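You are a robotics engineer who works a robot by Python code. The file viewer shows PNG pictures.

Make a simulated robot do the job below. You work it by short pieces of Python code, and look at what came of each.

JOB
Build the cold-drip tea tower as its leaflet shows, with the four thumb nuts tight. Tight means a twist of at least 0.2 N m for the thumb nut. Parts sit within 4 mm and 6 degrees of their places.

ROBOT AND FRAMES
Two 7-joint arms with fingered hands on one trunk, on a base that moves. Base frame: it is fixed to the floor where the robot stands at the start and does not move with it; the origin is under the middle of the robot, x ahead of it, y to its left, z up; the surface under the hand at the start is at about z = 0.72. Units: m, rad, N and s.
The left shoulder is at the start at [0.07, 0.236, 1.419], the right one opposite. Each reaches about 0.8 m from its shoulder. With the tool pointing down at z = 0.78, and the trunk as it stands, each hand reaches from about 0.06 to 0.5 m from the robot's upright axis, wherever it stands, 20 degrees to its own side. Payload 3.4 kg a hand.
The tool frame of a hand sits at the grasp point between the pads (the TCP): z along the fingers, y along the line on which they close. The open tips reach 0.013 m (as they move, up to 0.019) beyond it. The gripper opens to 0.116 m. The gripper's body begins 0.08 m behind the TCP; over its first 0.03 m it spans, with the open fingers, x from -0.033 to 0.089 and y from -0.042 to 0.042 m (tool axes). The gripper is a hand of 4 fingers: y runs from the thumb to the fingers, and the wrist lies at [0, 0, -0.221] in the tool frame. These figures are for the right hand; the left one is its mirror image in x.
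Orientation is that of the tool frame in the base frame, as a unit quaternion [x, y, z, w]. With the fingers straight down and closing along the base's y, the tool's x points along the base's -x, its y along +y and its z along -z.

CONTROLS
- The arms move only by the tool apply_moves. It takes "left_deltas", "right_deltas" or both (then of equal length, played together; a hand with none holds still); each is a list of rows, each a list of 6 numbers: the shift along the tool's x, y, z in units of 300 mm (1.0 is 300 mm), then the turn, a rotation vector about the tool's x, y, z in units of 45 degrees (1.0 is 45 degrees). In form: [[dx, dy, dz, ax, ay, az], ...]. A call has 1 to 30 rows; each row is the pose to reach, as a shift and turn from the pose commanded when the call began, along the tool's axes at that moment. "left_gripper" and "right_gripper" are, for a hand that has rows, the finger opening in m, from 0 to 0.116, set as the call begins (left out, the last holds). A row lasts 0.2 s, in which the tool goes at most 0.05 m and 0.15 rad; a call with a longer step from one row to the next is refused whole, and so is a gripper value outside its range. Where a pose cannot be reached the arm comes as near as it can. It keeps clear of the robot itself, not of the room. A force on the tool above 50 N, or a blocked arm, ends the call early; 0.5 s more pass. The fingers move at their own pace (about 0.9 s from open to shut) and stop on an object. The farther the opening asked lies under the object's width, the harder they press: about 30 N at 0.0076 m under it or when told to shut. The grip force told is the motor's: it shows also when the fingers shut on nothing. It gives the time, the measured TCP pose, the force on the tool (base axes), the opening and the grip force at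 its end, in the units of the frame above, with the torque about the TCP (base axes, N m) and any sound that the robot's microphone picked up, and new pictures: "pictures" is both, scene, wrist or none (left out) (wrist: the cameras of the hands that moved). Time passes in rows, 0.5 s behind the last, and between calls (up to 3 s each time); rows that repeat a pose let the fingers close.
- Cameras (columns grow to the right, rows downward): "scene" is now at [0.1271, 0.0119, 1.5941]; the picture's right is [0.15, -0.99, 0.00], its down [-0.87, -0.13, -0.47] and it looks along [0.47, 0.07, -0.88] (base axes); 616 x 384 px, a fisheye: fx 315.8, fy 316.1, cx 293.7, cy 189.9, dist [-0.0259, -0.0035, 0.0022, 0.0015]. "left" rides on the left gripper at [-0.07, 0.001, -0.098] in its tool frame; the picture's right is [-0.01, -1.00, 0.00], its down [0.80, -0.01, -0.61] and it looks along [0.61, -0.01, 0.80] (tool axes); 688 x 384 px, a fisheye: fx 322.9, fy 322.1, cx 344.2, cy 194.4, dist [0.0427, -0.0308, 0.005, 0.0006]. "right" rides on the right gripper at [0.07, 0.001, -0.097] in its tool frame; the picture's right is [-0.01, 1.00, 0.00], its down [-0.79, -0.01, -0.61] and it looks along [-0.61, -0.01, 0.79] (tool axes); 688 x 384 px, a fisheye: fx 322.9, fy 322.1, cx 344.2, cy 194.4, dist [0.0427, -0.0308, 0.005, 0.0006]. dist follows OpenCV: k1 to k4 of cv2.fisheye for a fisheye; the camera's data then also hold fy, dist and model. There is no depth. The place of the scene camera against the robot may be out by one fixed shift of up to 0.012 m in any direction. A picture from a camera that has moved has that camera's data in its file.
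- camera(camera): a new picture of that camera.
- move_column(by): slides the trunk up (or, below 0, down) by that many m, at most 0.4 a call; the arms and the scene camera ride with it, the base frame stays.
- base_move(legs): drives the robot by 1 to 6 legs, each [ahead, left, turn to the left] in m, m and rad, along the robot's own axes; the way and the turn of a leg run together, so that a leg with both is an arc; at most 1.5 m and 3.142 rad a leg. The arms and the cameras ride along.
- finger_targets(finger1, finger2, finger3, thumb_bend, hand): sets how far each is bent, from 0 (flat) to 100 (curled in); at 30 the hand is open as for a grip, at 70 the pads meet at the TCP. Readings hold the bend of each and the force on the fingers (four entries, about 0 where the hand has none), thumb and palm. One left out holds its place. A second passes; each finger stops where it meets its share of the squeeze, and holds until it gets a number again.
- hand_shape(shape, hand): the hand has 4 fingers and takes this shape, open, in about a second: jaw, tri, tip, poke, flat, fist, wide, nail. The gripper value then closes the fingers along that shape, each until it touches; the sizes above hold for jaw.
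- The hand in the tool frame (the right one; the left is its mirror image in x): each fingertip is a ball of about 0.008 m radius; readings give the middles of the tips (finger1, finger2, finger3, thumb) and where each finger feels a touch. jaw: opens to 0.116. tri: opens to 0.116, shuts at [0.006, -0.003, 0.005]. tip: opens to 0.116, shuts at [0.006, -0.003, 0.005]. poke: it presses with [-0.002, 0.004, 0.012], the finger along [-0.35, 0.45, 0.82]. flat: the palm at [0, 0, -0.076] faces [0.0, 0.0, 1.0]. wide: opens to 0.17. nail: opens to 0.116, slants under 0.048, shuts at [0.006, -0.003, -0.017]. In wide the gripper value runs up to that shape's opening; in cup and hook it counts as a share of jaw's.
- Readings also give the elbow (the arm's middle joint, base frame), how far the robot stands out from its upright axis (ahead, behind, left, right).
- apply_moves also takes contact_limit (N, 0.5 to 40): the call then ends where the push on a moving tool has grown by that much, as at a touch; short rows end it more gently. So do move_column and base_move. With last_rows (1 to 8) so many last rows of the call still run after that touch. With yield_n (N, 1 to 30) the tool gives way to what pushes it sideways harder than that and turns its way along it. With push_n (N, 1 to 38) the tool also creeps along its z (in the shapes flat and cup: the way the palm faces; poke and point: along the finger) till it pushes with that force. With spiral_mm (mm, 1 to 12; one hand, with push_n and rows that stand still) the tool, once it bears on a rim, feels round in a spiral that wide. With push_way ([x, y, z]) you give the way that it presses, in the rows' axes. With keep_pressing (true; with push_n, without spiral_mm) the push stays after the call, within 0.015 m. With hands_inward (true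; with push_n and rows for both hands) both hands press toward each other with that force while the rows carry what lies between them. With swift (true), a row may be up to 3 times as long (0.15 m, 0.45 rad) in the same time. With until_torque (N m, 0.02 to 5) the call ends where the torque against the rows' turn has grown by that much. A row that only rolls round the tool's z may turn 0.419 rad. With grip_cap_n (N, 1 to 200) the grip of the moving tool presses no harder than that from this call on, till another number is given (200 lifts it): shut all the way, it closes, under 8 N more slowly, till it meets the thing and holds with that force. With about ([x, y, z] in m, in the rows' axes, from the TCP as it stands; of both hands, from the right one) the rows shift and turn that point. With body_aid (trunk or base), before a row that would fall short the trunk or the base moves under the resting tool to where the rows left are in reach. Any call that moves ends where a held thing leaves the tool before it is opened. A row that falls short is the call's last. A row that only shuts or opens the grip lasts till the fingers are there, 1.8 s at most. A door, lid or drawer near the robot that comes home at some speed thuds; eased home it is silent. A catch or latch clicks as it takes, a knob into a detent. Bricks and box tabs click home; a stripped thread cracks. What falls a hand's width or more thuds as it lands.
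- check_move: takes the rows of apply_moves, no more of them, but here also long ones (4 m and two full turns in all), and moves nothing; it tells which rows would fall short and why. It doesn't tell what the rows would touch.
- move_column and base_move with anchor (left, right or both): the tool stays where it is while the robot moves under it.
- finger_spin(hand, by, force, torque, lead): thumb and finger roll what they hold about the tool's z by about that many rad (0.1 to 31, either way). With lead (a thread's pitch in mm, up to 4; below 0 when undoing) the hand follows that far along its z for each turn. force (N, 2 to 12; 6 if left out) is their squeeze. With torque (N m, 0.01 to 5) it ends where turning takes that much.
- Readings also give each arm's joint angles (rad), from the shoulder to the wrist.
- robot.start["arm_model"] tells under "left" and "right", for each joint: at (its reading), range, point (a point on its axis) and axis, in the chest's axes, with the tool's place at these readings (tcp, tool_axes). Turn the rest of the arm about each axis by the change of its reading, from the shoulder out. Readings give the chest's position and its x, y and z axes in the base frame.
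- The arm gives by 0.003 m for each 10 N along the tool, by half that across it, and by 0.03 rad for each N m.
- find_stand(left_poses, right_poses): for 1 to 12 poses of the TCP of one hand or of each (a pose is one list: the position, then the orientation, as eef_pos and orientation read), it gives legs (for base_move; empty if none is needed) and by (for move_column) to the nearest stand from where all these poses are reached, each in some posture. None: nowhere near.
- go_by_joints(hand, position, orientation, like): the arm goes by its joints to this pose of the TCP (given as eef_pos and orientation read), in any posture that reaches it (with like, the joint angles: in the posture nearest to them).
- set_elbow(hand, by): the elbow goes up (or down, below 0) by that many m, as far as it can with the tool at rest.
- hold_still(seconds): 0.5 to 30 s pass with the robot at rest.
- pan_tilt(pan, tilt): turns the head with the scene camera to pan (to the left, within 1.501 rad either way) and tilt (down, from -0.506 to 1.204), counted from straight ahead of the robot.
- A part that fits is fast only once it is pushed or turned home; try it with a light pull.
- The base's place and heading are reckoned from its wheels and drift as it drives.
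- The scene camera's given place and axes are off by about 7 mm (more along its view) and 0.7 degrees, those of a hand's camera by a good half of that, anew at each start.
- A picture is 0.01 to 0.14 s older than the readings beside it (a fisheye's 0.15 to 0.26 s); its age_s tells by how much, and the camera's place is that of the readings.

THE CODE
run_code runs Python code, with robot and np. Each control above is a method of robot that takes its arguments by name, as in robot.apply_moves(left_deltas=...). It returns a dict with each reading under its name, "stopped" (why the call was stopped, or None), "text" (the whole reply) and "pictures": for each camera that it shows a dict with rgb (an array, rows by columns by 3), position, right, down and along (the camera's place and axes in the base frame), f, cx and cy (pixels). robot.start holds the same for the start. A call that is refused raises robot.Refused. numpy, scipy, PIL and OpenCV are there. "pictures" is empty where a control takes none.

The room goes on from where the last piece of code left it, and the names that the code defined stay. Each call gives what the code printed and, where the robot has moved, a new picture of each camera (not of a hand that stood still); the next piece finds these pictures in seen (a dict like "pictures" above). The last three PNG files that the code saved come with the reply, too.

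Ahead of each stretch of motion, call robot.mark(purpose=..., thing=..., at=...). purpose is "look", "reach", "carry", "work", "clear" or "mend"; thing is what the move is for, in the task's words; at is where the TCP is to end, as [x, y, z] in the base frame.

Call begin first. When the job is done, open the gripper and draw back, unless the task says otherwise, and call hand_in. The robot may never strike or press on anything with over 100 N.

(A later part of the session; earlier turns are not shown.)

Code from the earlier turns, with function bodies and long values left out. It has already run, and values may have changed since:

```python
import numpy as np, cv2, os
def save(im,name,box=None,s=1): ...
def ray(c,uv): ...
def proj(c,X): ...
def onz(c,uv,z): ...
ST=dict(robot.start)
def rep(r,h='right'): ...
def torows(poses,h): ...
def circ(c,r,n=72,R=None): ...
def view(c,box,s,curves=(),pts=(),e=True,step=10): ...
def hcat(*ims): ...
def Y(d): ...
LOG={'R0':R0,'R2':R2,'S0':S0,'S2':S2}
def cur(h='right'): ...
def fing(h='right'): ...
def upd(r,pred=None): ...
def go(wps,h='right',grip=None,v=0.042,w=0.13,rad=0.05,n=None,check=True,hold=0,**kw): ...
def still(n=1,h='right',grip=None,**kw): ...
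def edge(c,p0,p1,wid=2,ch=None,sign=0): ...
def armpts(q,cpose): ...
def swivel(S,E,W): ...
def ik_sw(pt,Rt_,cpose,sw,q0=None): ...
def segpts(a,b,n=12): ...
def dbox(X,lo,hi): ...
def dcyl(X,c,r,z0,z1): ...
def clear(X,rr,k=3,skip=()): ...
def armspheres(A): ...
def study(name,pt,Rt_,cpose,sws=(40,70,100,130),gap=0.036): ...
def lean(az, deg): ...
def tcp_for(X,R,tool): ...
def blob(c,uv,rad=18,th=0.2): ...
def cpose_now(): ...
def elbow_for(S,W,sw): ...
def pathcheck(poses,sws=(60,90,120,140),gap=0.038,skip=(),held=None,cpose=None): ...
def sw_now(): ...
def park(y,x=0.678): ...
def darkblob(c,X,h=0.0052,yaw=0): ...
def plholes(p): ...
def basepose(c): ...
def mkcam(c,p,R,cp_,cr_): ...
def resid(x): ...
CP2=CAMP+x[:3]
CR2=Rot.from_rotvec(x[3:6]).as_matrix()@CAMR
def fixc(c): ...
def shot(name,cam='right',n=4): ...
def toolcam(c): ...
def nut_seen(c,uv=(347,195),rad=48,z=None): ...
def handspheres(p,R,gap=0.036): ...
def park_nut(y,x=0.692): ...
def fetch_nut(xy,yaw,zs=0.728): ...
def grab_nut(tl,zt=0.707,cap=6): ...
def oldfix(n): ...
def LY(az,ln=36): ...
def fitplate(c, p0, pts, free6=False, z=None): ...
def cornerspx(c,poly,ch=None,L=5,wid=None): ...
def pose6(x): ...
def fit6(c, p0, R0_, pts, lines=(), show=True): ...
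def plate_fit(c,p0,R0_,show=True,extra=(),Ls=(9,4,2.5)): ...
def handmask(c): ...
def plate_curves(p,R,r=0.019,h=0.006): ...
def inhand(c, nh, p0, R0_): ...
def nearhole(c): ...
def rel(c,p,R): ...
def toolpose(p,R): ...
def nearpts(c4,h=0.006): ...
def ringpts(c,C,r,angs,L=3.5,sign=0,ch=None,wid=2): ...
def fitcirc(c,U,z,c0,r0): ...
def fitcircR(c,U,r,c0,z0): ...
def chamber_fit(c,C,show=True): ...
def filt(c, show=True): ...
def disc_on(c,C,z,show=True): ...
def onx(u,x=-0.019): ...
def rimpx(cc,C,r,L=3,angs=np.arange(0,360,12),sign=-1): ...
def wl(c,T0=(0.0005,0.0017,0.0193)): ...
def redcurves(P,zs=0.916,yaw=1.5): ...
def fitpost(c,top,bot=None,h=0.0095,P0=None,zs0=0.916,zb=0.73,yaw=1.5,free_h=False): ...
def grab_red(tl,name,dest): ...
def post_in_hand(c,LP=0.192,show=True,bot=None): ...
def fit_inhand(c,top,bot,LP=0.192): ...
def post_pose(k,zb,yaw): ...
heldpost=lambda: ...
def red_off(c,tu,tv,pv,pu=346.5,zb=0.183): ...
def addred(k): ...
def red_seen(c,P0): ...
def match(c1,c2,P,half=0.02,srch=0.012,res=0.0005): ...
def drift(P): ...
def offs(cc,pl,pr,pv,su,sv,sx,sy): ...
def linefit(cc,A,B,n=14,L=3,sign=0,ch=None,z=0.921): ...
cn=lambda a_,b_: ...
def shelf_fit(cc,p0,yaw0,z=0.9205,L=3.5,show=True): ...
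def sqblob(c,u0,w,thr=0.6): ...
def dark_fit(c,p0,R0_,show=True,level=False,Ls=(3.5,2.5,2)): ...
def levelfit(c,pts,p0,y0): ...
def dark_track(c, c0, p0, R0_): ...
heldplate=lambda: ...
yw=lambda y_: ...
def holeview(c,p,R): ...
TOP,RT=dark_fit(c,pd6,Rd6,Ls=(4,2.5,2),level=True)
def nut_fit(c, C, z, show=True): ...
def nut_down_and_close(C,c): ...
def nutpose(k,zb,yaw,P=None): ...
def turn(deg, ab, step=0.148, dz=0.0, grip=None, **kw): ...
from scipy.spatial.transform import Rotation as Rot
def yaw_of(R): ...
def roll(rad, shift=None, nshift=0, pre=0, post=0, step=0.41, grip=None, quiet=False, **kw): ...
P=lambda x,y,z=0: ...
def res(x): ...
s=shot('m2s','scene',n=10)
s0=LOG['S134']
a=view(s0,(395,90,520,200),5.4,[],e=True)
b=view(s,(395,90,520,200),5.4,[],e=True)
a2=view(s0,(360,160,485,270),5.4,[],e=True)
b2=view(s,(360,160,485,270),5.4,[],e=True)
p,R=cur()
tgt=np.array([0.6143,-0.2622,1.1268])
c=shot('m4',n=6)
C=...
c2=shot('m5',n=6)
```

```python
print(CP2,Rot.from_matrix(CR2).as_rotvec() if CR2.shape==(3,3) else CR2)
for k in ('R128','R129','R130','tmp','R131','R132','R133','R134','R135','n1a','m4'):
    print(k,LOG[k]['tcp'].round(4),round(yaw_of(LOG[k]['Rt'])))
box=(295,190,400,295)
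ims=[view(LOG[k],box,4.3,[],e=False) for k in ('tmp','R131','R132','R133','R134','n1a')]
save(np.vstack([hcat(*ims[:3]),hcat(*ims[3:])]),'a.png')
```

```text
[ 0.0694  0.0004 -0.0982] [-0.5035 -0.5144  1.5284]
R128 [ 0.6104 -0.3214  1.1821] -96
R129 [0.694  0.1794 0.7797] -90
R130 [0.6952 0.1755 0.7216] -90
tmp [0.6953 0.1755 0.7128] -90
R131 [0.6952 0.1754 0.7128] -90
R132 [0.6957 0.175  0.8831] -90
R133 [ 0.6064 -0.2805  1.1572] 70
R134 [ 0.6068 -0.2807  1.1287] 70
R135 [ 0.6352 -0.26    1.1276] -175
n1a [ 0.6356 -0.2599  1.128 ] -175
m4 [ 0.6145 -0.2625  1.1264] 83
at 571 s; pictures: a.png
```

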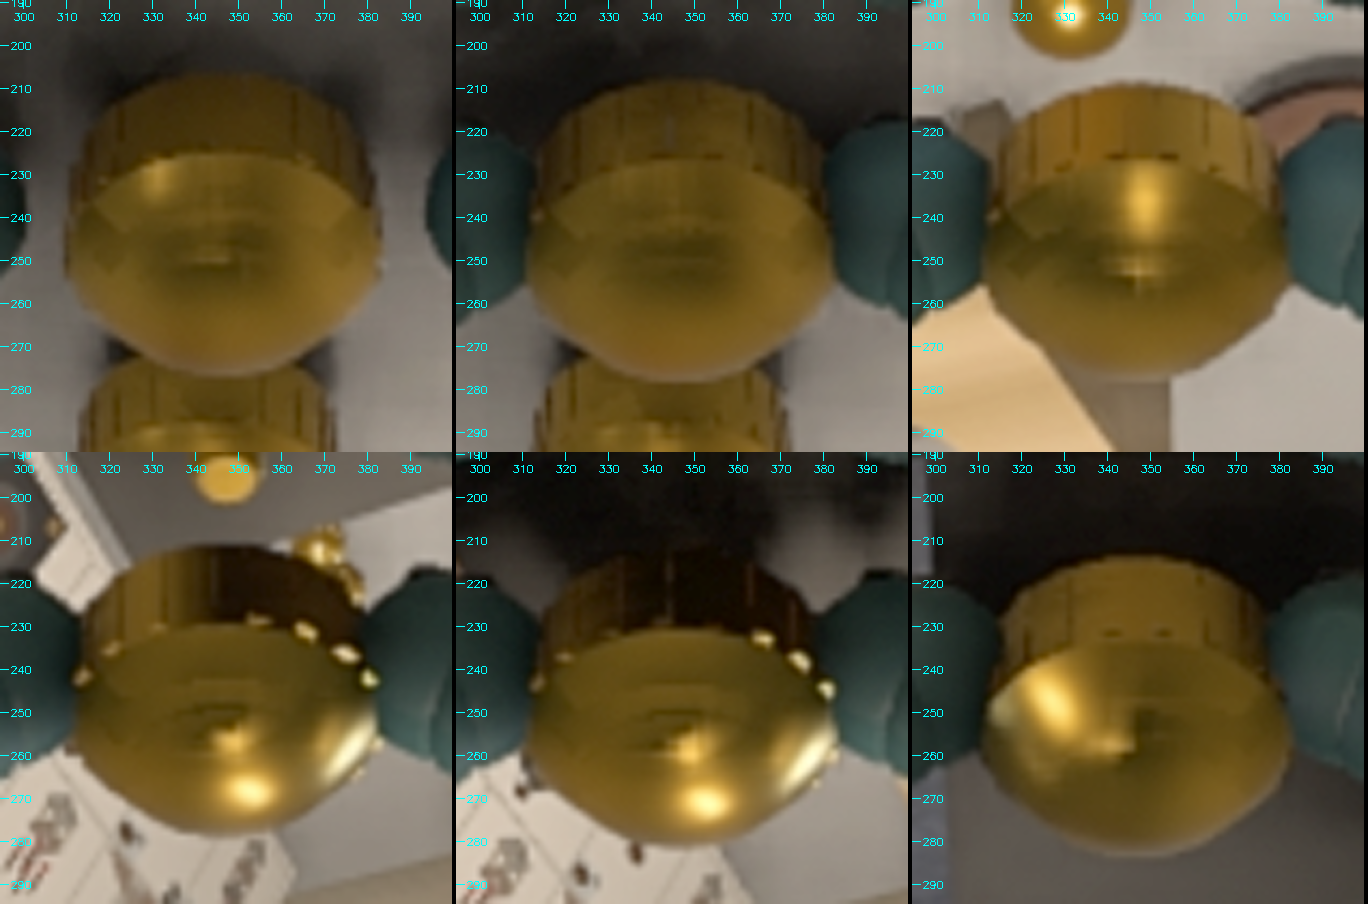

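```python
def edgepts(c,A,B,n=12,L=5):
    out=[]
    for t in np.linspace(0,1,n):
        X=A+(B-A)*t; u=proj(c,X)[0]; u2=proj(c,X+(B-A)*0.01)[0]; d=(u2-u)/np.linalg.norm(u2-u); nn=np.array([-d[1],d[0]])
        if 6<u[0]<680 and 6<u[1]<378: out.append(edge(c,u-L*nn,u+L*nn,2,None,0))
    return np.array(out)
PL=lambda x,y: TOP+RT@np.array([x,y,0])
E={ 'm4':{'far':edgepts(LOG['m4'],PL(.095,0.0),PL(.095,0.045),L=6),'left':edgepts(LOG['m4'],PL(0.045,.095),PL(0.058,.095),L=6)},
    'm3':{'far':edgepts(LOG['m3'],PL(.095,-0.02),PL(.095,0.04),L=6),'left':edgepts(LOG['m3'],PL(0.04,.095),PL(0.055,.095),L=6)},
    'm2':{'far':edgepts(LOG['m2'],PL(.095,0.04),PL(.095,0.06),L=9),'left':edgepts(LOG['m2'],PL(-0.01,.095),PL(0.02,.095),L=7)},
    'n1a':{'far':edgepts(LOG['n1a'],PL(.095,-0.04),PL(.095,-0.085),L=4),'left':edgepts(LOG['n1a'],PL(0.045,.095),PL(0.0,.095),L=7)}}
NC={'m4':(349.5,213.2,84.0),'m3':(348.7,188.5,77.7),'m2':(306.8,109.5,107.2),'n1a':(347,256.5,72.3)}
for k in E:
    c=LOG[k]; C=onz(c,np.array([NC[k][:2]]),1.145)[0]
    w=np.ptp(proj(c,circ(C,0.0136))[:,0]); cc=proj(c,circ(C,0.0136)); 
    print(k,'nut',C.round(4),'w pred %.1f obs %.1f'%(w,NC[k][2]))
    for z in (1.1235,1.1265,1.1295,1.1325):
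        a=(onz(c,E[k]['far'],z)-C)@RT[:,0]; b=(onz(c,E[k]['left'],z)-C)@RT[:,1]
        print('   z',z,'a %.4f (%.4f) b %.4f (%.4f)'%(np.median(a),a.std(),np.median(b),b.std()))
```

```text
m4 nut [ 0.6126 -0.2654  1.145 ] w pred 85.4 obs 84.0
   z 1.1235 a 0.0205 (0.0001) b 0.0257 (0.0016)
   z 1.1265 a 0.0197 (0.0001) b 0.0229 (0.0015)
   z 1.1295 a 0.0188 (0.0001) b 0.0201 (0.0015)
   z 1.1325 a 0.0179 (0.0001) b 0.0173 (0.0014)
m3 nut [ 0.6139 -0.2633  1.145 ] w pred 75.2 obs 77.7
   z 1.1235 a 0.0208 (0.0001) b 0.0251 (0.0003)
   z 1.1265 a 0.0201 (0.0000) b 0.0226 (0.0003)
   z 1.1295 a 0.0193 (0.0000) b 0.0202 (0.0003)
   z 1.1325 a 0.0185 (0.0000) b 0.0178 (0.0003)
m2 nut [ 0.6149 -0.2621  1.145 ] w pred 106.5 obs 107.2
   z 1.1235 a 0.0216 (0.0000) b 0.0207 (0.0007)
   z 1.1265 a 0.0205 (0.0000) b 0.0192 (0.0007)
   z 1.1295 a 0.0194 (0.0000) b 0.0176 (0.0007)
   z 1.1325 a 0.0183 (0.0000) b 0.0161 (0.0006)
n1a nut [ 0.6148 -0.2624  1.145 ] w pred 73.5 obs 72.3
   z 1.1235 a 0.0175 (0.0001) b 0.0199 (0.0010)
   z 1.1265 a 0.0196 (0.0001) b 0.0195 (0.0009)
   z 1.1295 a 0.0218 (0.0001) b 0.0191 (0.0009)
   z 1.1325 a 0.0239 (0.0001) b 0.0187 (0.0009)
at 571 s; pictures: none, as the robot has not moved
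```

```python
p,R=cur(); R=Y(yaw_of(R))
AX=np.array([0.6143,-0.2628])
tgt=np.r_[AX,1.127]+R@np.array([0.019,0,0])
robot.mark(purpose='reach',thing='thumb nut',at=[float(v) for v in tgt])
up=p+[0,0,0.002]
rows=torows([(up,R)]*2+[(up+(tgt-p-[0,0,0.0005])*f,R) for f in (0.25,0.6,0.9)]+[(tgt,R)],'right')
r=upd(robot.apply_moves(right_deltas=rows,right_gripper=0.04),(tgt,R)); rep(r); fing()
c=shot('p1',n=6)
for z in (1.1435,1.145,1.1465):
    print(z,end=' '); C=nut_fit(c,np.r_[onz(c,np.array([[347.,250.]]),z)[0][:2],z],z)
save(view(c,(200,130,490,320),4.5,plate_curves(TOP,RT)+[circ(C,0.0134)],e=False),'a.png')
```

```text
stopped None | p [ 0.6117 -0.2812  1.1265] rv [ 0.1  0.  82.9] F [-0.9, 0.7, 0.3] T [0.02, -0.03, 0.01] gap 0.0403 grip 0.1 elbow [0.3109, -0.3167, 1.3914] t 572.7
{'right_finger_gap': 0.0403, 'right_shape': 'nail', 'right_bend': [60.0, 60.0, 60.0, 48.0], 'right_finger forces': [0.1, 0.0, 0.0, 0.0, 0.1, 0.1], 'right_fingertips': [[0.0184, 0.0254, -0.0153], [-0.019, 0.0275, -0.0165], [-0.0192, -0.026, -0.0165], [0.0188, -0.0268, -0.0162]], 'right_touch': None}
1.1435 nut [ 0.6148 -0.2625  0.0141] res 0.0003 tool [-0.019  -0.0008 -0.0169]
1.145 nut [ 0.6147 -0.264   0.0139] res 0.0004 tool [-0.0174 -0.0009 -0.0184]
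1.1465 nut [ 0.6143 -0.2667  0.014 ] res 0.0004 tool [-0.0147 -0.0008 -0.0199]
at 573 s; pictures: scene, right, a.png
```

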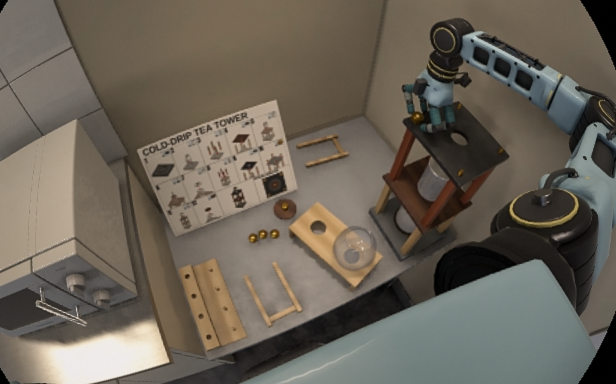

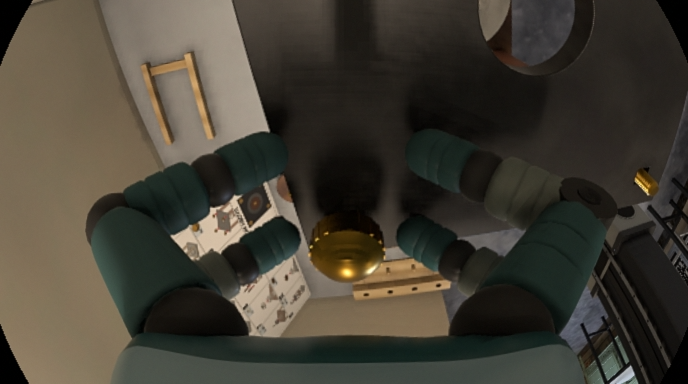

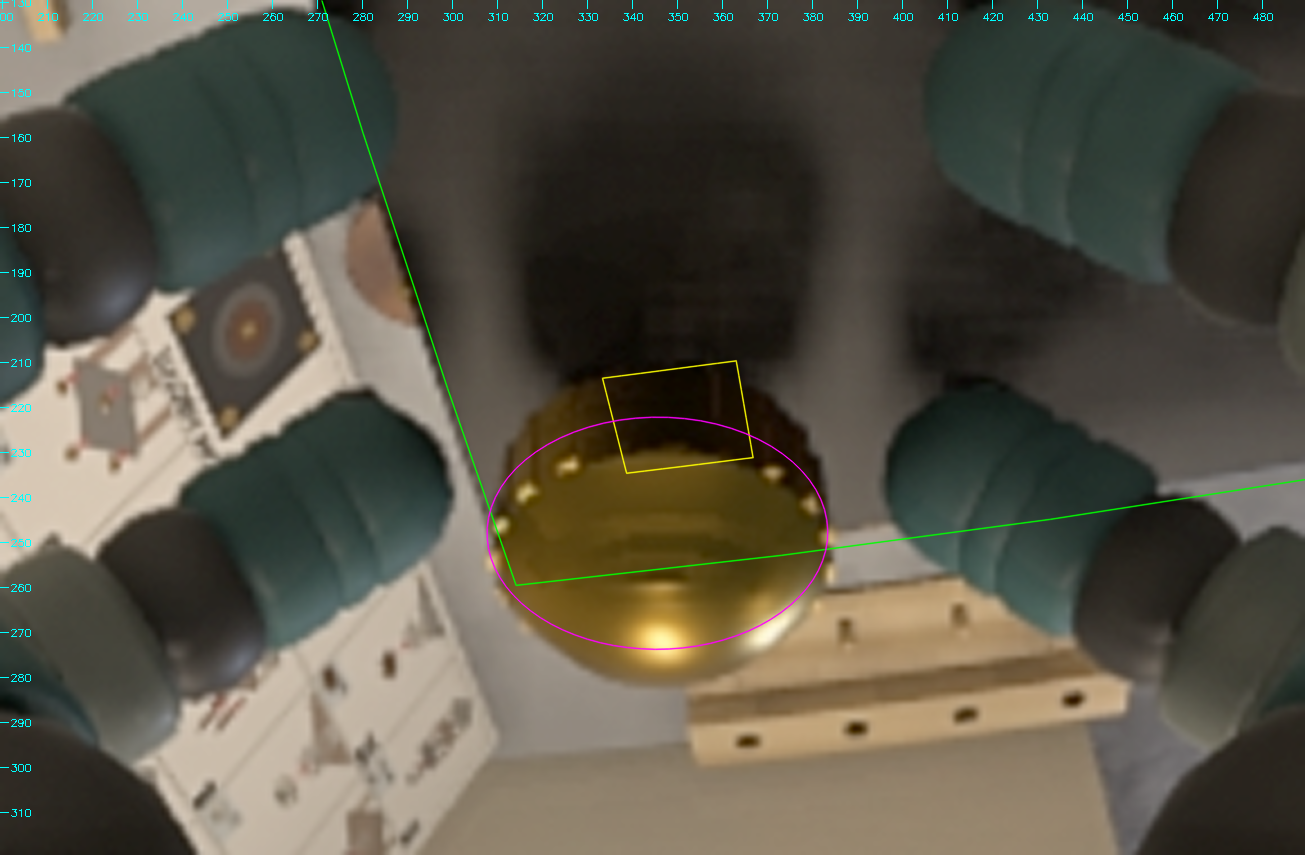

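```python
robot.mark(purpose='work',thing='thumb nut',at=[float(v) for v in cur()[0]])
r=still(1,grip=0.006,grip_cap_n=6); fing()
c=shot('p2',n=6)
def nutpx(c):
    # near edge of the dome, far outline, left and right outline (pixels)
    im=c['rgb'].astype(float); g=im[...,0]-1.3*im[...,2]
    far=edge(c,(346.5,265),(346.5,295),3,(1,0,-1.3),-1)[1]
    return far
for k in ('tmp','R131','R134','n1a','p1','p2'): print(k,round(nutpx(LOG[k]),1))
save(hcat(view(LOG['p1'],(280,190,420,300),4.5,[],e=False),view(c,(280,190,420,300),4.5,[],e=False)),'a.png')
```

```text
stopped None | p [ 0.6118 -0.2808  1.1258] rv [ 0.1  0.  82.9] F [0.1, 0.2, -1.3] T [-0.01, -0.01, 0.01] gap 0.0146 grip 6.0 elbow [0.3109, -0.3167, 1.3914] t 577.9
{'right_finger_gap': 0.0146, 'right_shape': 'nail', 'right_bend': [74.0, 67.0, 67.0, 48.0], 'right_finger forces': [0.0, 5.3, 5.1, 0.0, 0.0, 0.0], 'right_fingertips': [[0.0194, 0.012, -0.0203], [-0.0191, 0.0189, -0.0171], [-0.0187, -0.0187, -0.0173], [0.019, -0.0116, -0.0188]], 'right_touch': [None, [-0.0208, 0.0135, -0.0173], [-0.0193, -0.0134, -0.0168], None]}
tmp 274.2
R131 276.0
R134 281.4
n1a 282.2
p1 270.6
p2 273.5
at 578 s; pictures: scene, right, a.png
```

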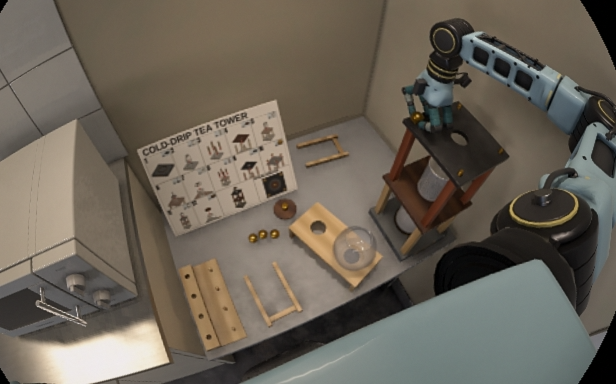

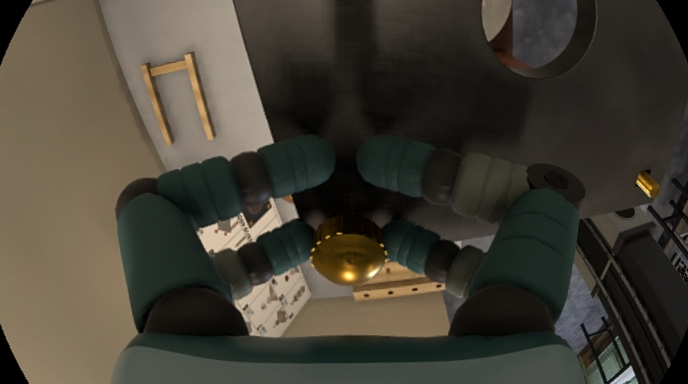

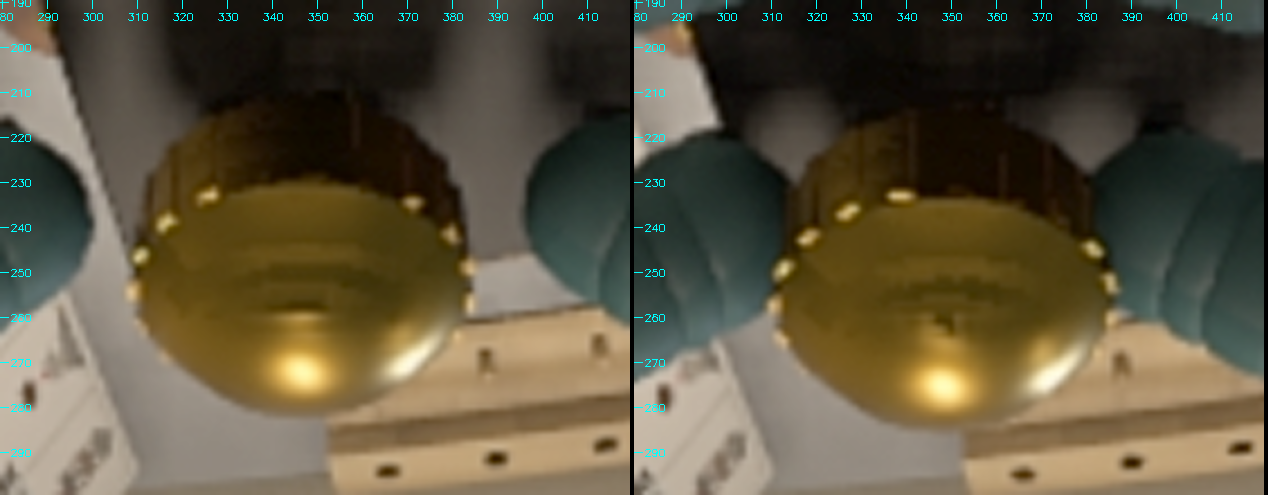

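```python
AB=[-0.0197,0.0,0.0]
try:
    r=turn(318,AB,step=0.195,push_n=1.5,until_torque=0.12)
except robot.Refused as e:
    print('refused',e)
    r=turn(245,AB,push_n=1.5,until_torque=0.12)
fing(); print(r['text'][-400:])
c=shot('p3',n=6)
save(view(c,(200,130,490,320),4.5,plate_curves(TOP,RT),e=False),'a.png')
```

```text
refused row 2 steps farther than a row can; nothing moved
turn 245 ->  | axis [ 0.6145 -0.2611  1.1228] yaw -162 q7 1.532 F [1.1, 0.4, 1.8] T [-0.05, 0.03, 0.0] ff [0.1, 5.9, 6.0] t 587.1 
{'right_finger_gap': 0.0151, 'right_shape': 'nail', 'right_bend': [74.0, 68.0, 68.0, 48.0], 'right_finger forces': [0.1, 5.9, 6.0, 0.0, 0.0, 0.0], 'right_fingertips': [[0.0194, 0.012, -0.0203], [-0.0195, 0.019, -0.0178], [-0.0193, -0.0194, -0.0177], [0.019, -0.0116, -0.0188]], 'right_touch': [None, [-0.0203, 0.0128, -0.0167], [-0.0203, -0.0131, -0.0167], None]}
1.532]
right_elbow: [0.3307, -0.3133, 1.3699]
right joints allow a turn about the tool's z of: [1.396, -4.538]
trunk travel left (down, up): [-0.897, 0.043]
robot x, y, heading: [0.1676, 0.1811, 0.093]
stands out: [0.514, 0.263, 0.509, 0.563]
chest position: [0.1695, 0.1815, 1.3887]
chest axes: [[0.9953, 0.0966, -0.0011], [-0.0966, 0.9953, 0.0], [0.0011, 0.0001, 1.0]]
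head pan, tilt: [-0.501, 1.0]
at 588 s; pictures: scene, right, a.png
```

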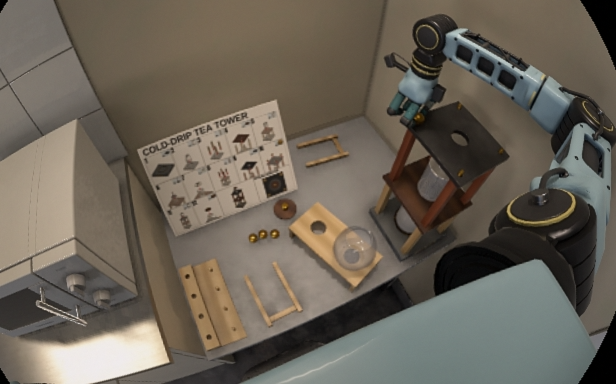

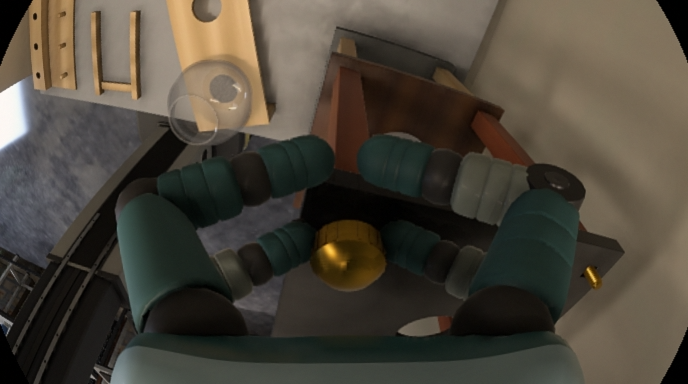

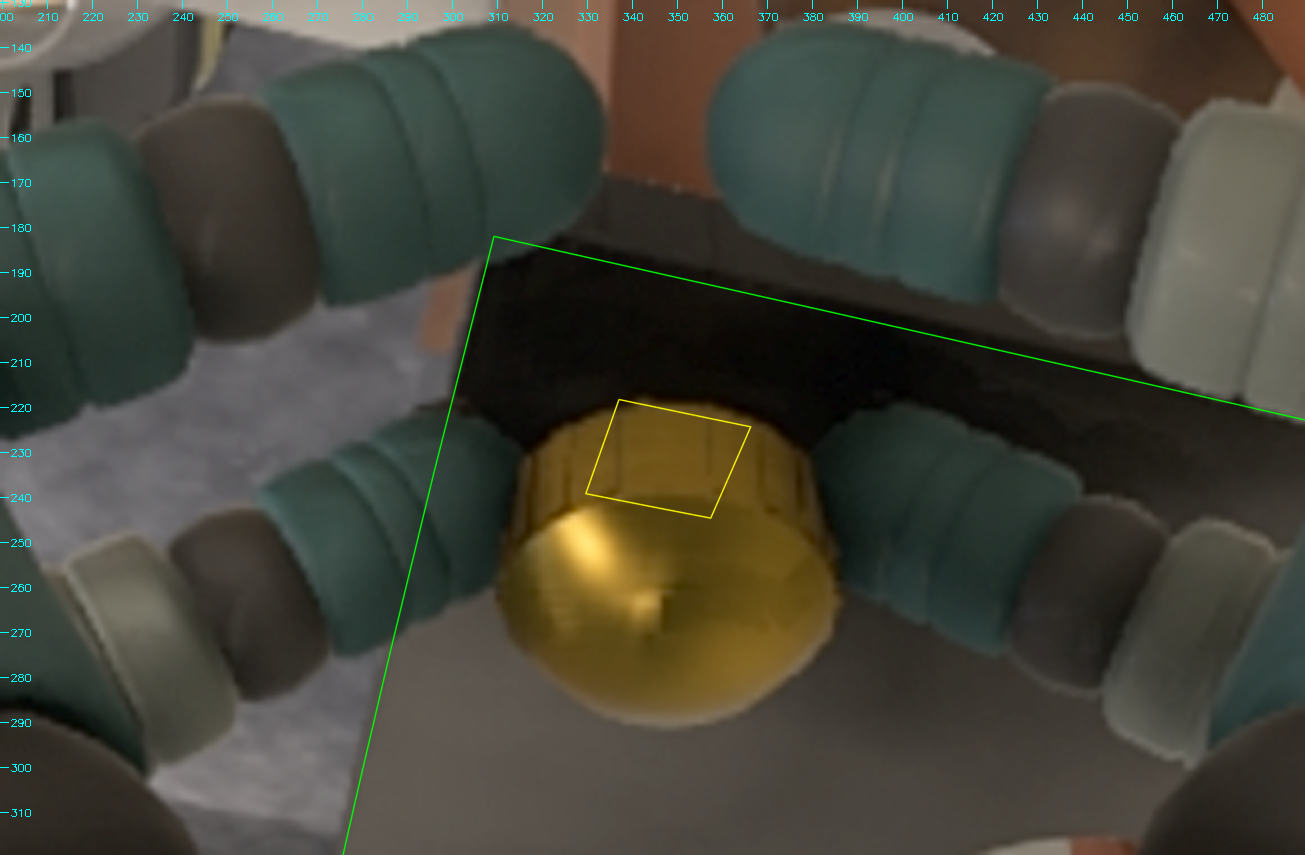

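```python
def lineedge(c,uvs,L=4,ch=None,sign=0,wid=2):
    uvs=np.array(uvs,float); d=uvs[-1]-uvs[0]; d/=np.linalg.norm(d); n=np.array([-d[1],d[0]])
    return np.array([edge(c,u-L*n,u+L*n,wid,ch,sign) for u in uvs])
def segpts(c,A,B,ur=None,vr=None,n=60):
    U=np.array([proj(c,A+(B-A)*t)[0] for t in np.linspace(0,1,n)])
    m=np.ones(len(U),bool)
    if ur: m&=(U[:,0]>ur[0])&(U[:,0]<ur[1])
    if vr: m&=(U[:,1]>vr[0])&(U[:,1]<vr[1])
    return U[m]
for k,ur,vr in (('R135',(333,357),(290,330)),('n1a',(333,357),(290,330)),('p3',(333,400),(285,325))):
    c=LOG[k]
    Uf=lineedge(c,segpts(c,PL(.095,.095),PL(.095,0.03),ur=ur),3,None,0,3)
    Ul=lineedge(c,segpts(c,PL(.095,.095),PL(-0.02,.095),vr=vr),7,None,0,3)
    a=np.median((onz(c,Uf,1.1265)-TOP)@RT[:,0])-0.095; b=np.median((onz(c,Ul,1.1265)-TOP)@RT[:,1])-0.095
    S=PL(.075+a,.075+b)
    az=np.degrees(np.arctan2(c['Rt'][1,0],c['Rt'][0,0]))
    Ub=ringpts(c,np.r_[S[:2],1.135],0.0134,az+np.arange(-35,36,5),5,-1,(1,0,-1.3),1.5)
    zs=np.linspace(1.128,1.142,141); e=[np.median(np.linalg.norm(onz(c,Ub,z)[:,:2]-S[:2],axis=1)-0.0134) for z in zs]
    far=edge(c,(347,272),(347,298),3,None,0)
    d=ray(c,far[None])[0]; t=(np.linalg.norm(S[:2]-c['position'][:2])+0.008)/np.linalg.norm(d[:2]); 
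    print(k,'a %.4f b %.4f'%(a,b),'sd',((onz(c,Uf,1.1265)-TOP)@RT[:,0]).std().round(4),'nut bottom %.4f'%zs[np.argmin(np.abs(e))],'far',far.round(1),'z %.4f'%(c['position'][2]+t*d[2]))
s=shot('p3s','scene',n=12)
save(hcat(view(LOG['S134'],(395,100,440,135),14,[],e=True),view(s,(395,100,440,135),14,[],e=True)),'a.png')
```

```text
R135 a 0.0004 b -0.0014 sd 0.0001 nut bottom 1.1347 far [347. 282.] z 1.1495
n1a a 0.0006 b -0.0014 sd 0.0001 nut bottom 1.1346 far [347.  283.8] z 1.1506
p3 a 0.0011 b -0.0005 sd 0.0008 nut bottom 1.1345 far [347.  291.2] z 1.1505
at 590 s; pictures: a.png
```

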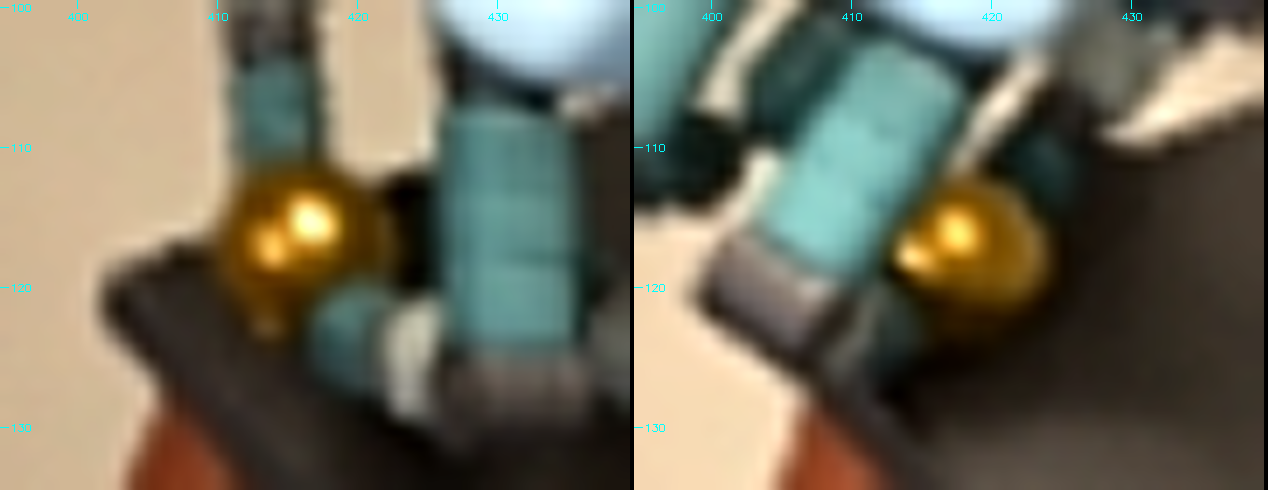

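```python
def bright(c,box,s,g=0.45,curves=(),uv=()):
    c2=dict(c); c2['rgb']=(255*(np.clip(c['rgb']/160.,0,1))**g).astype(np.uint8)
    im=view(c2,box,s,curves,e=False)
    for u in uv: cv2.circle(im,tuple(int(round(a)) for a in (np.array(u)-np.array(box[:2])+0.5)*s-0.5),1,(255,0,0),-1)
    return im
LOG['p3']=shot('p3',n=12)
save(hcat(bright(LOG['n1a'],(280,160,430,310),4.5),bright(LOG['p3'],(280,160,430,310),4.5)),'a.png')
save(hcat(bright(LOG['n1a'],(560,170,660,270),6.5),bright(LOG['p3'],(550,210,650,310),6.5)),'b.png')
```

```text
at 593 s; pictures: a.png, b.png
```

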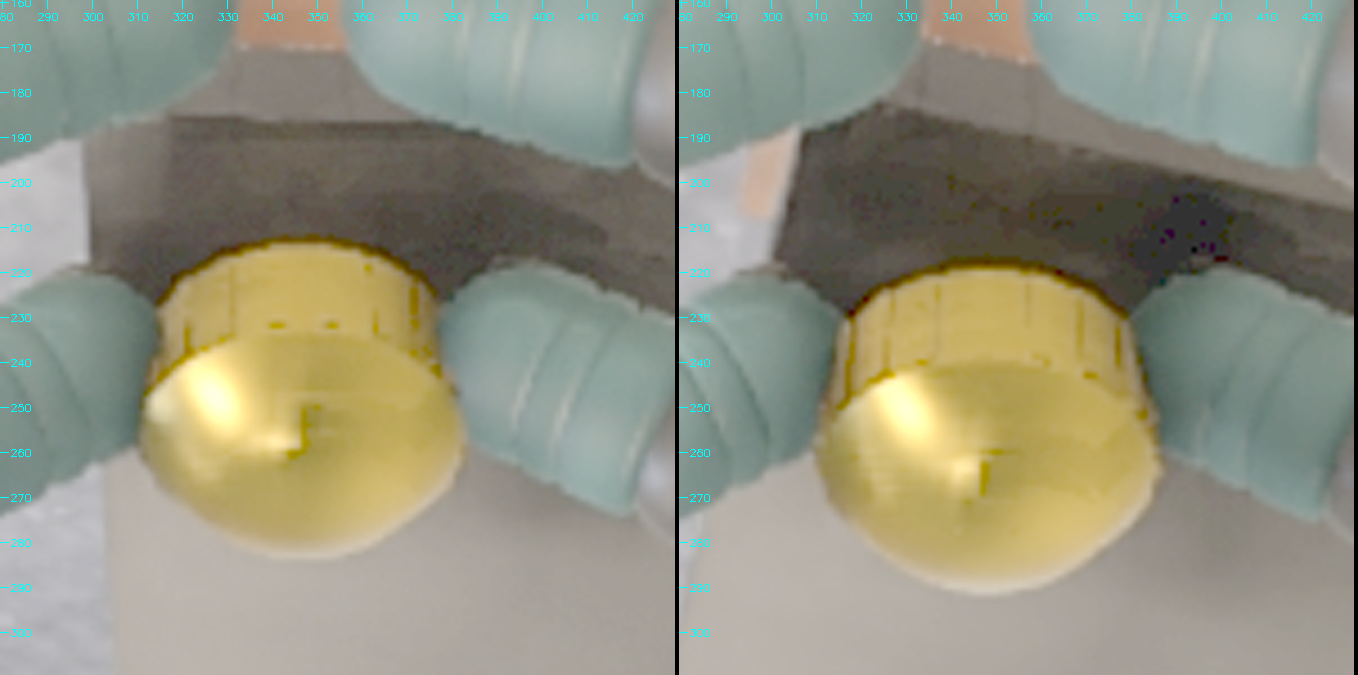

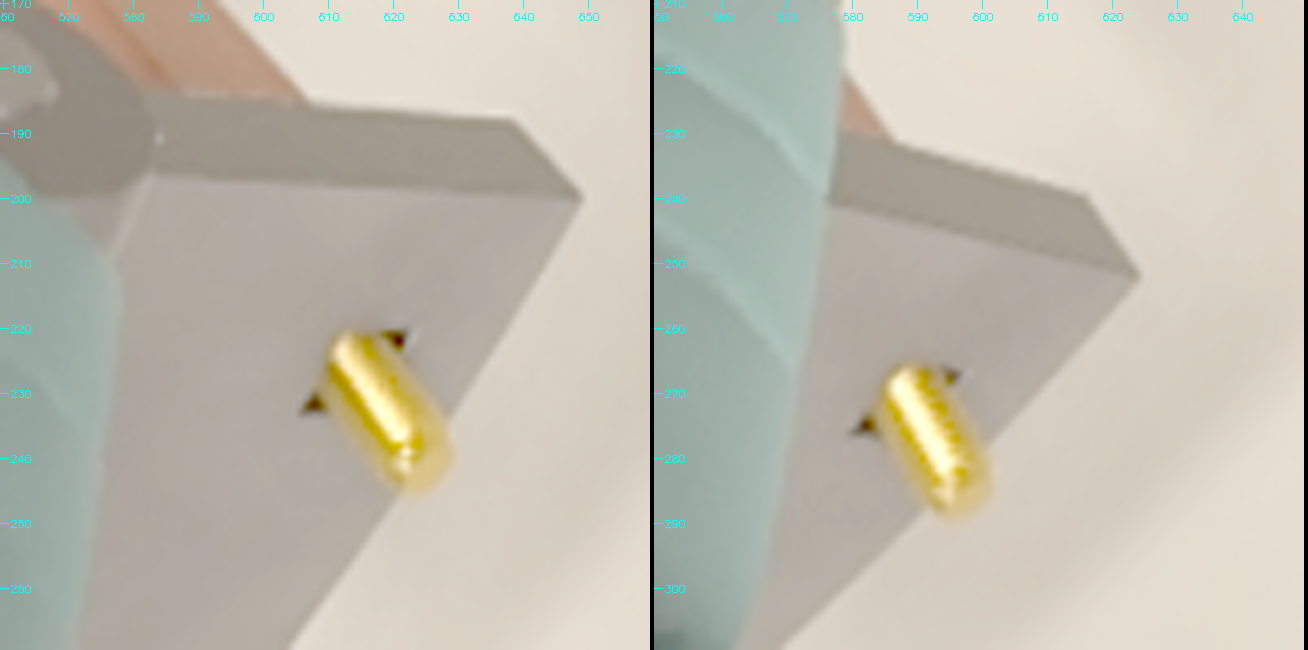

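```python
for k,ur,vr in (('R135',(333,357),(290,330)),('n1a',(333,357),(290,330)),('p3',(333,400),(285,325))):
    c=LOG[k]
    Uf=lineedge(c,segpts(c,PL(.095,.095),PL(.095,0.03),ur=ur),4,None,-1,3)
    Ul=lineedge(c,segpts(c,PL(.095,.095),PL(-0.02,.095),vr=vr),7,None,0,3)
    a=np.median((onz(c,Uf,1.1265)-TOP)@RT[:,0])-0.095; b=np.median((onz(c,Ul,1.1265)-TOP)@RT[:,1])-0.095
    S=PL(.075+a,.075+b)
    az=np.degrees(np.arctan2(c['Rt'][1,0],c['Rt'][0,0]))
    Ub=ringpts(c,np.r_[S[:2],1.135],0.0134,az+np.arange(-35,36,5),5,-1,(1,0,-1.3),1.5)
    zs=np.linspace(1.128,1.142,141); e=[np.median(np.linalg.norm(onz(c,Ub,z)[:,:2]-S[:2],axis=1)-0.0134) for z in zs]
    print(k,'a %.4f b %.4f'%(a,b),'sd',((onz(c,Uf,1.1265)-TOP)@RT[:,0]).std().round(4),Uf[2].round(1),'nut bottom %.4f'%zs[np.argmin(np.abs(e))])
p,R=cur()
rows=[[0,0,-d/0.3,0,0,0] for d in (0.001,0.002,0.003,0.003,0.003,0.003)]
r=upd(robot.apply_moves(right_deltas=rows)); rep(r); fing(); print(r.get('right_mean force'))
c=shot('p4',n=8)
save(hcat(bright(LOG['p3'],(280,160,430,310),4.5),bright(c,(280,160,430,310),4.5)),'a.png')
```

```text
R135 a 0.0004 b -0.0014 sd 0.0001 [340.8 186.5] nut bottom 1.1347
n1a a 0.0006 b -0.0014 sd 0.0001 [341.  186.5] nut bottom 1.1346
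p3 a 0.0014 b 0.0010 sd 0.0001 [339.6 185.8] nut bottom 1.1357
stopped None | p [ 0.6323 -0.2553  1.1245] rv [   0.5    0.2 -161.9] F [1.3, 0.3, -3.4] T [0.02, -0.07, -0.02] gap 0.0147 grip 5.9 elbow [0.3292, -0.3138, 1.3689] t 596.4
{'right_finger_gap': 0.0147, 'right_shape': 'nail', 'right_bend': [74.0, 67.0, 67.0, 48.0], 'right_finger forces': [0.0, 4.5, 4.2, 0.0, 0.1, 0.0], 'right_fingertips': [[0.0194, 0.012, -0.0203], [-0.0195, 0.019, -0.0178], [-0.0194, -0.0194, -0.0169], [0.019, -0.0116, -0.0188]], 'right_touch': [None, [-0.0199, 0.0128, -0.0185], [-0.0195, -0.0136, -0.017], None]}
[-0.13, 0.21, -2.65]
at 597 s; pictures: scene, a.png
```

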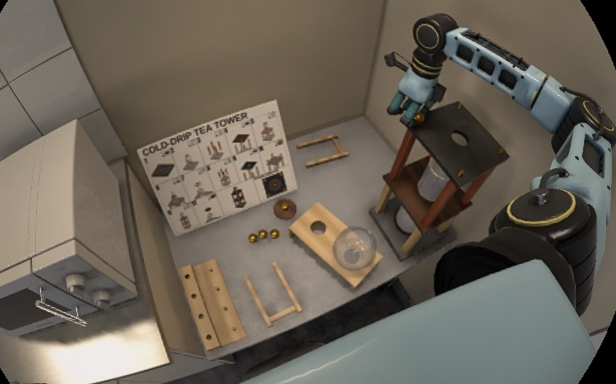

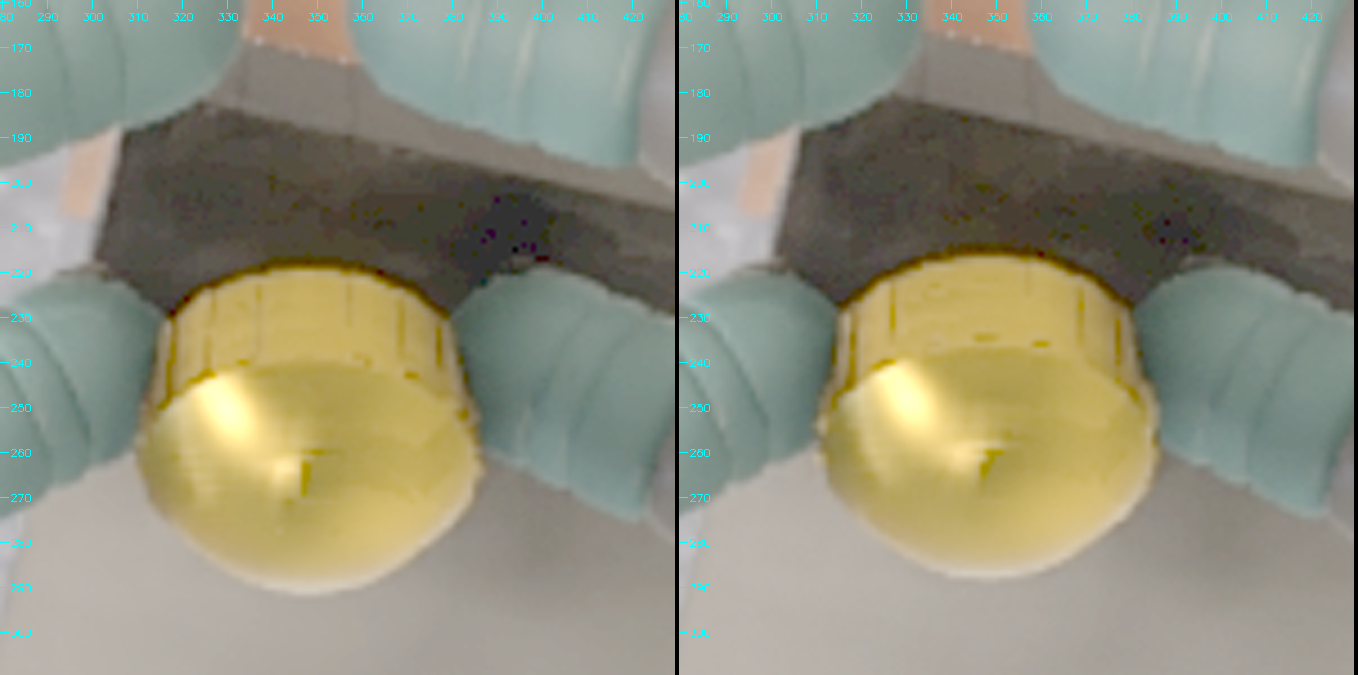

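```python
r=turn(72,[-0.0203,0,0],dz=0.001,until_torque=0.07); fing()
c=shot('p5',n=8)
save(hcat(bright(LOG['p4'],(290,195,410,300),5.5),bright(c,(290,195,410,300),5.5)),'a.png')
```

```text
turn 72 ->  | axis [ 0.6136 -0.2616  1.1242] yaw -234 q7 2.728 F [-0.9, -0.8, -0.3] T [-0.03, 0.0, 0.0] ff [0.0, 4.8, 4.2] t 601.5 
{'right_finger_gap': 0.0146, 'right_shape': 'nail', 'right_bend': [74.0, 67.0, 68.0, 48.0], 'right_finger forces': [0.0, 4.8, 4.2, 0.0, 0.0, 0.1], 'right_fingertips': [[0.0194, 0.012, -0.0203], [-0.0195, 0.019, -0.0178], [-0.0194, -0.0194, -0.0169], [0.019, -0.0116, -0.0188]], 'right_touch': [None, [-0.0205, 0.0133, -0.0178], [-0.0205, -0.0131, -0.0177], None]}
at 602 s; pictures: scene, right, a.png
```

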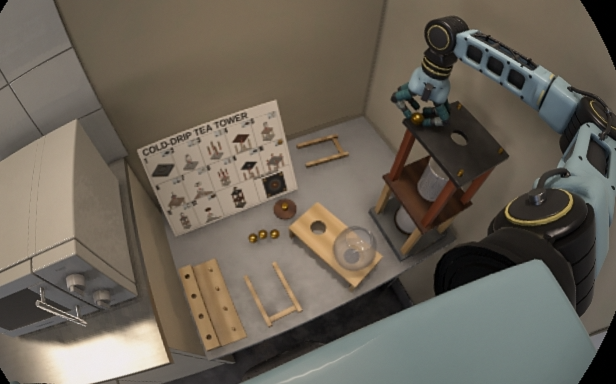

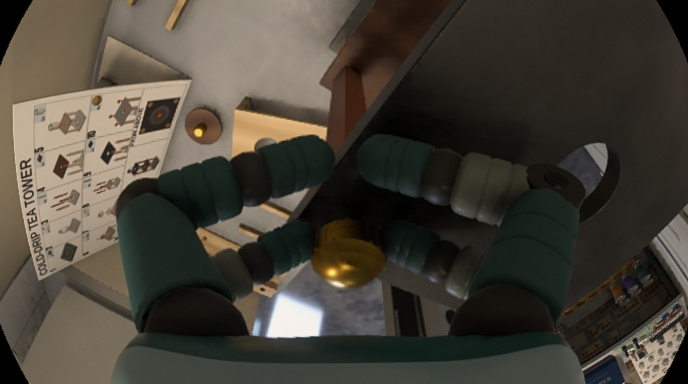

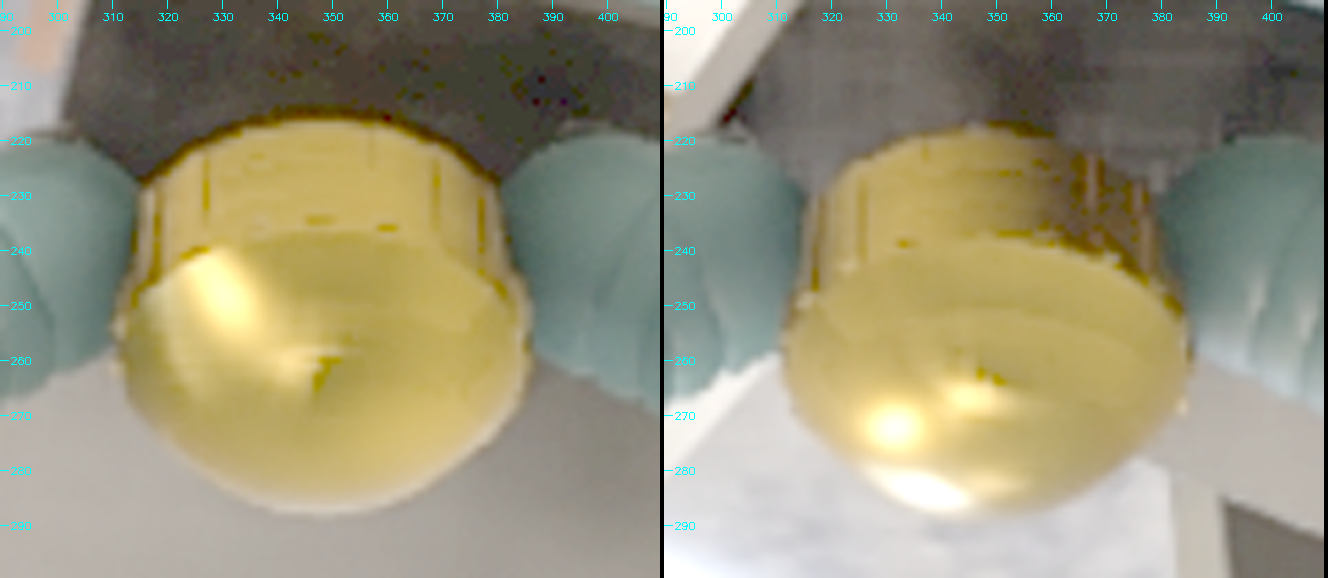

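```python
def ramp(n,a=0.45,b=0.45):
    st=np.ones(n)
    if n>3: st[0]=a; st[1]=min(1,a*1.8); st[-1]=b; st[-2]=min(1,b*1.8)
    return np.cumsum(st)/st.sum()
def back(yaw_to,AXY,z_end,ab=(-0.0188,0,0),lift=0.006,step=0.3,grip=0.042,deg=None,quiet=False):
    p,R=cur(); ab=np.array(ab,float); A0=p+R@ab
    if deg is None: deg=(yaw_to-yaw_of(R))%360
    th=np.radians(deg); n=int(np.ceil(th/step+1.5)); f=ramp(n)
    D=np.r_[AXY,z_end]-A0; top=z_end+lift-A0[2]
    rows=[np.r_[R.T@np.array([0,0,min(top,0.002)])/0.3,0,0,0],np.r_[R.T@np.array([0,0,top*0.8])/0.3,0,0,0]]
    for i in range(n):
        zz=top if i<n-2 else (top+(D[2]-top)*(0.4 if i==n-2 else 0.8))
        rows.append(np.r_[R.T@np.r_[D[:2]*min(1,f[i]*2),zz]/0.3,0,0,-deg*f[i]/45])
    rows.append(np.r_[R.T@D/0.3,0,0,-deg/45])
    r=upd(robot.apply_moves(right_deltas=[[float(v) for v in x] for x in rows],about=[float(v) for v in ab],swift=True,right_gripper=grip)); p,R=cur()
    if not quiet: print('back %.0f'%deg,(r['stopped'] or '')[:100],'| axis',(p+R@ab).round(4),'yaw %.0f'%yaw_of(R),'q7',ST['right_joint angles'][6],'F',ST['right_wrist_force'],'ff',ST['right_finger forces'],'t',ST['clock'],r.get('sound',''))
    return r
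AX=np.array([0.6146,-0.2616])
robot.mark(purpose='work',thing='thumb nut',at=[0.6123,-0.2803,1.1265])
r=back(82.9,AX,1.1267)
c=shot('p6',n=8)
save(hcat(view(LOG['p1'],(270,190,420,300),4.5,[],e=False),view(c,(270,190,420,300),4.5,[],e=False)),'a.png')
```

```text
back 317  | axis [ 0.6146 -0.2623  1.1275] yaw 83 q7 -2.812 F [-0.8, 0.5, 0.5] ff [0.0, 0.0, 0.1, 0.0, 0.0, 0.0] t 607.2
at 607 s; pictures: scene, right, a.png
```

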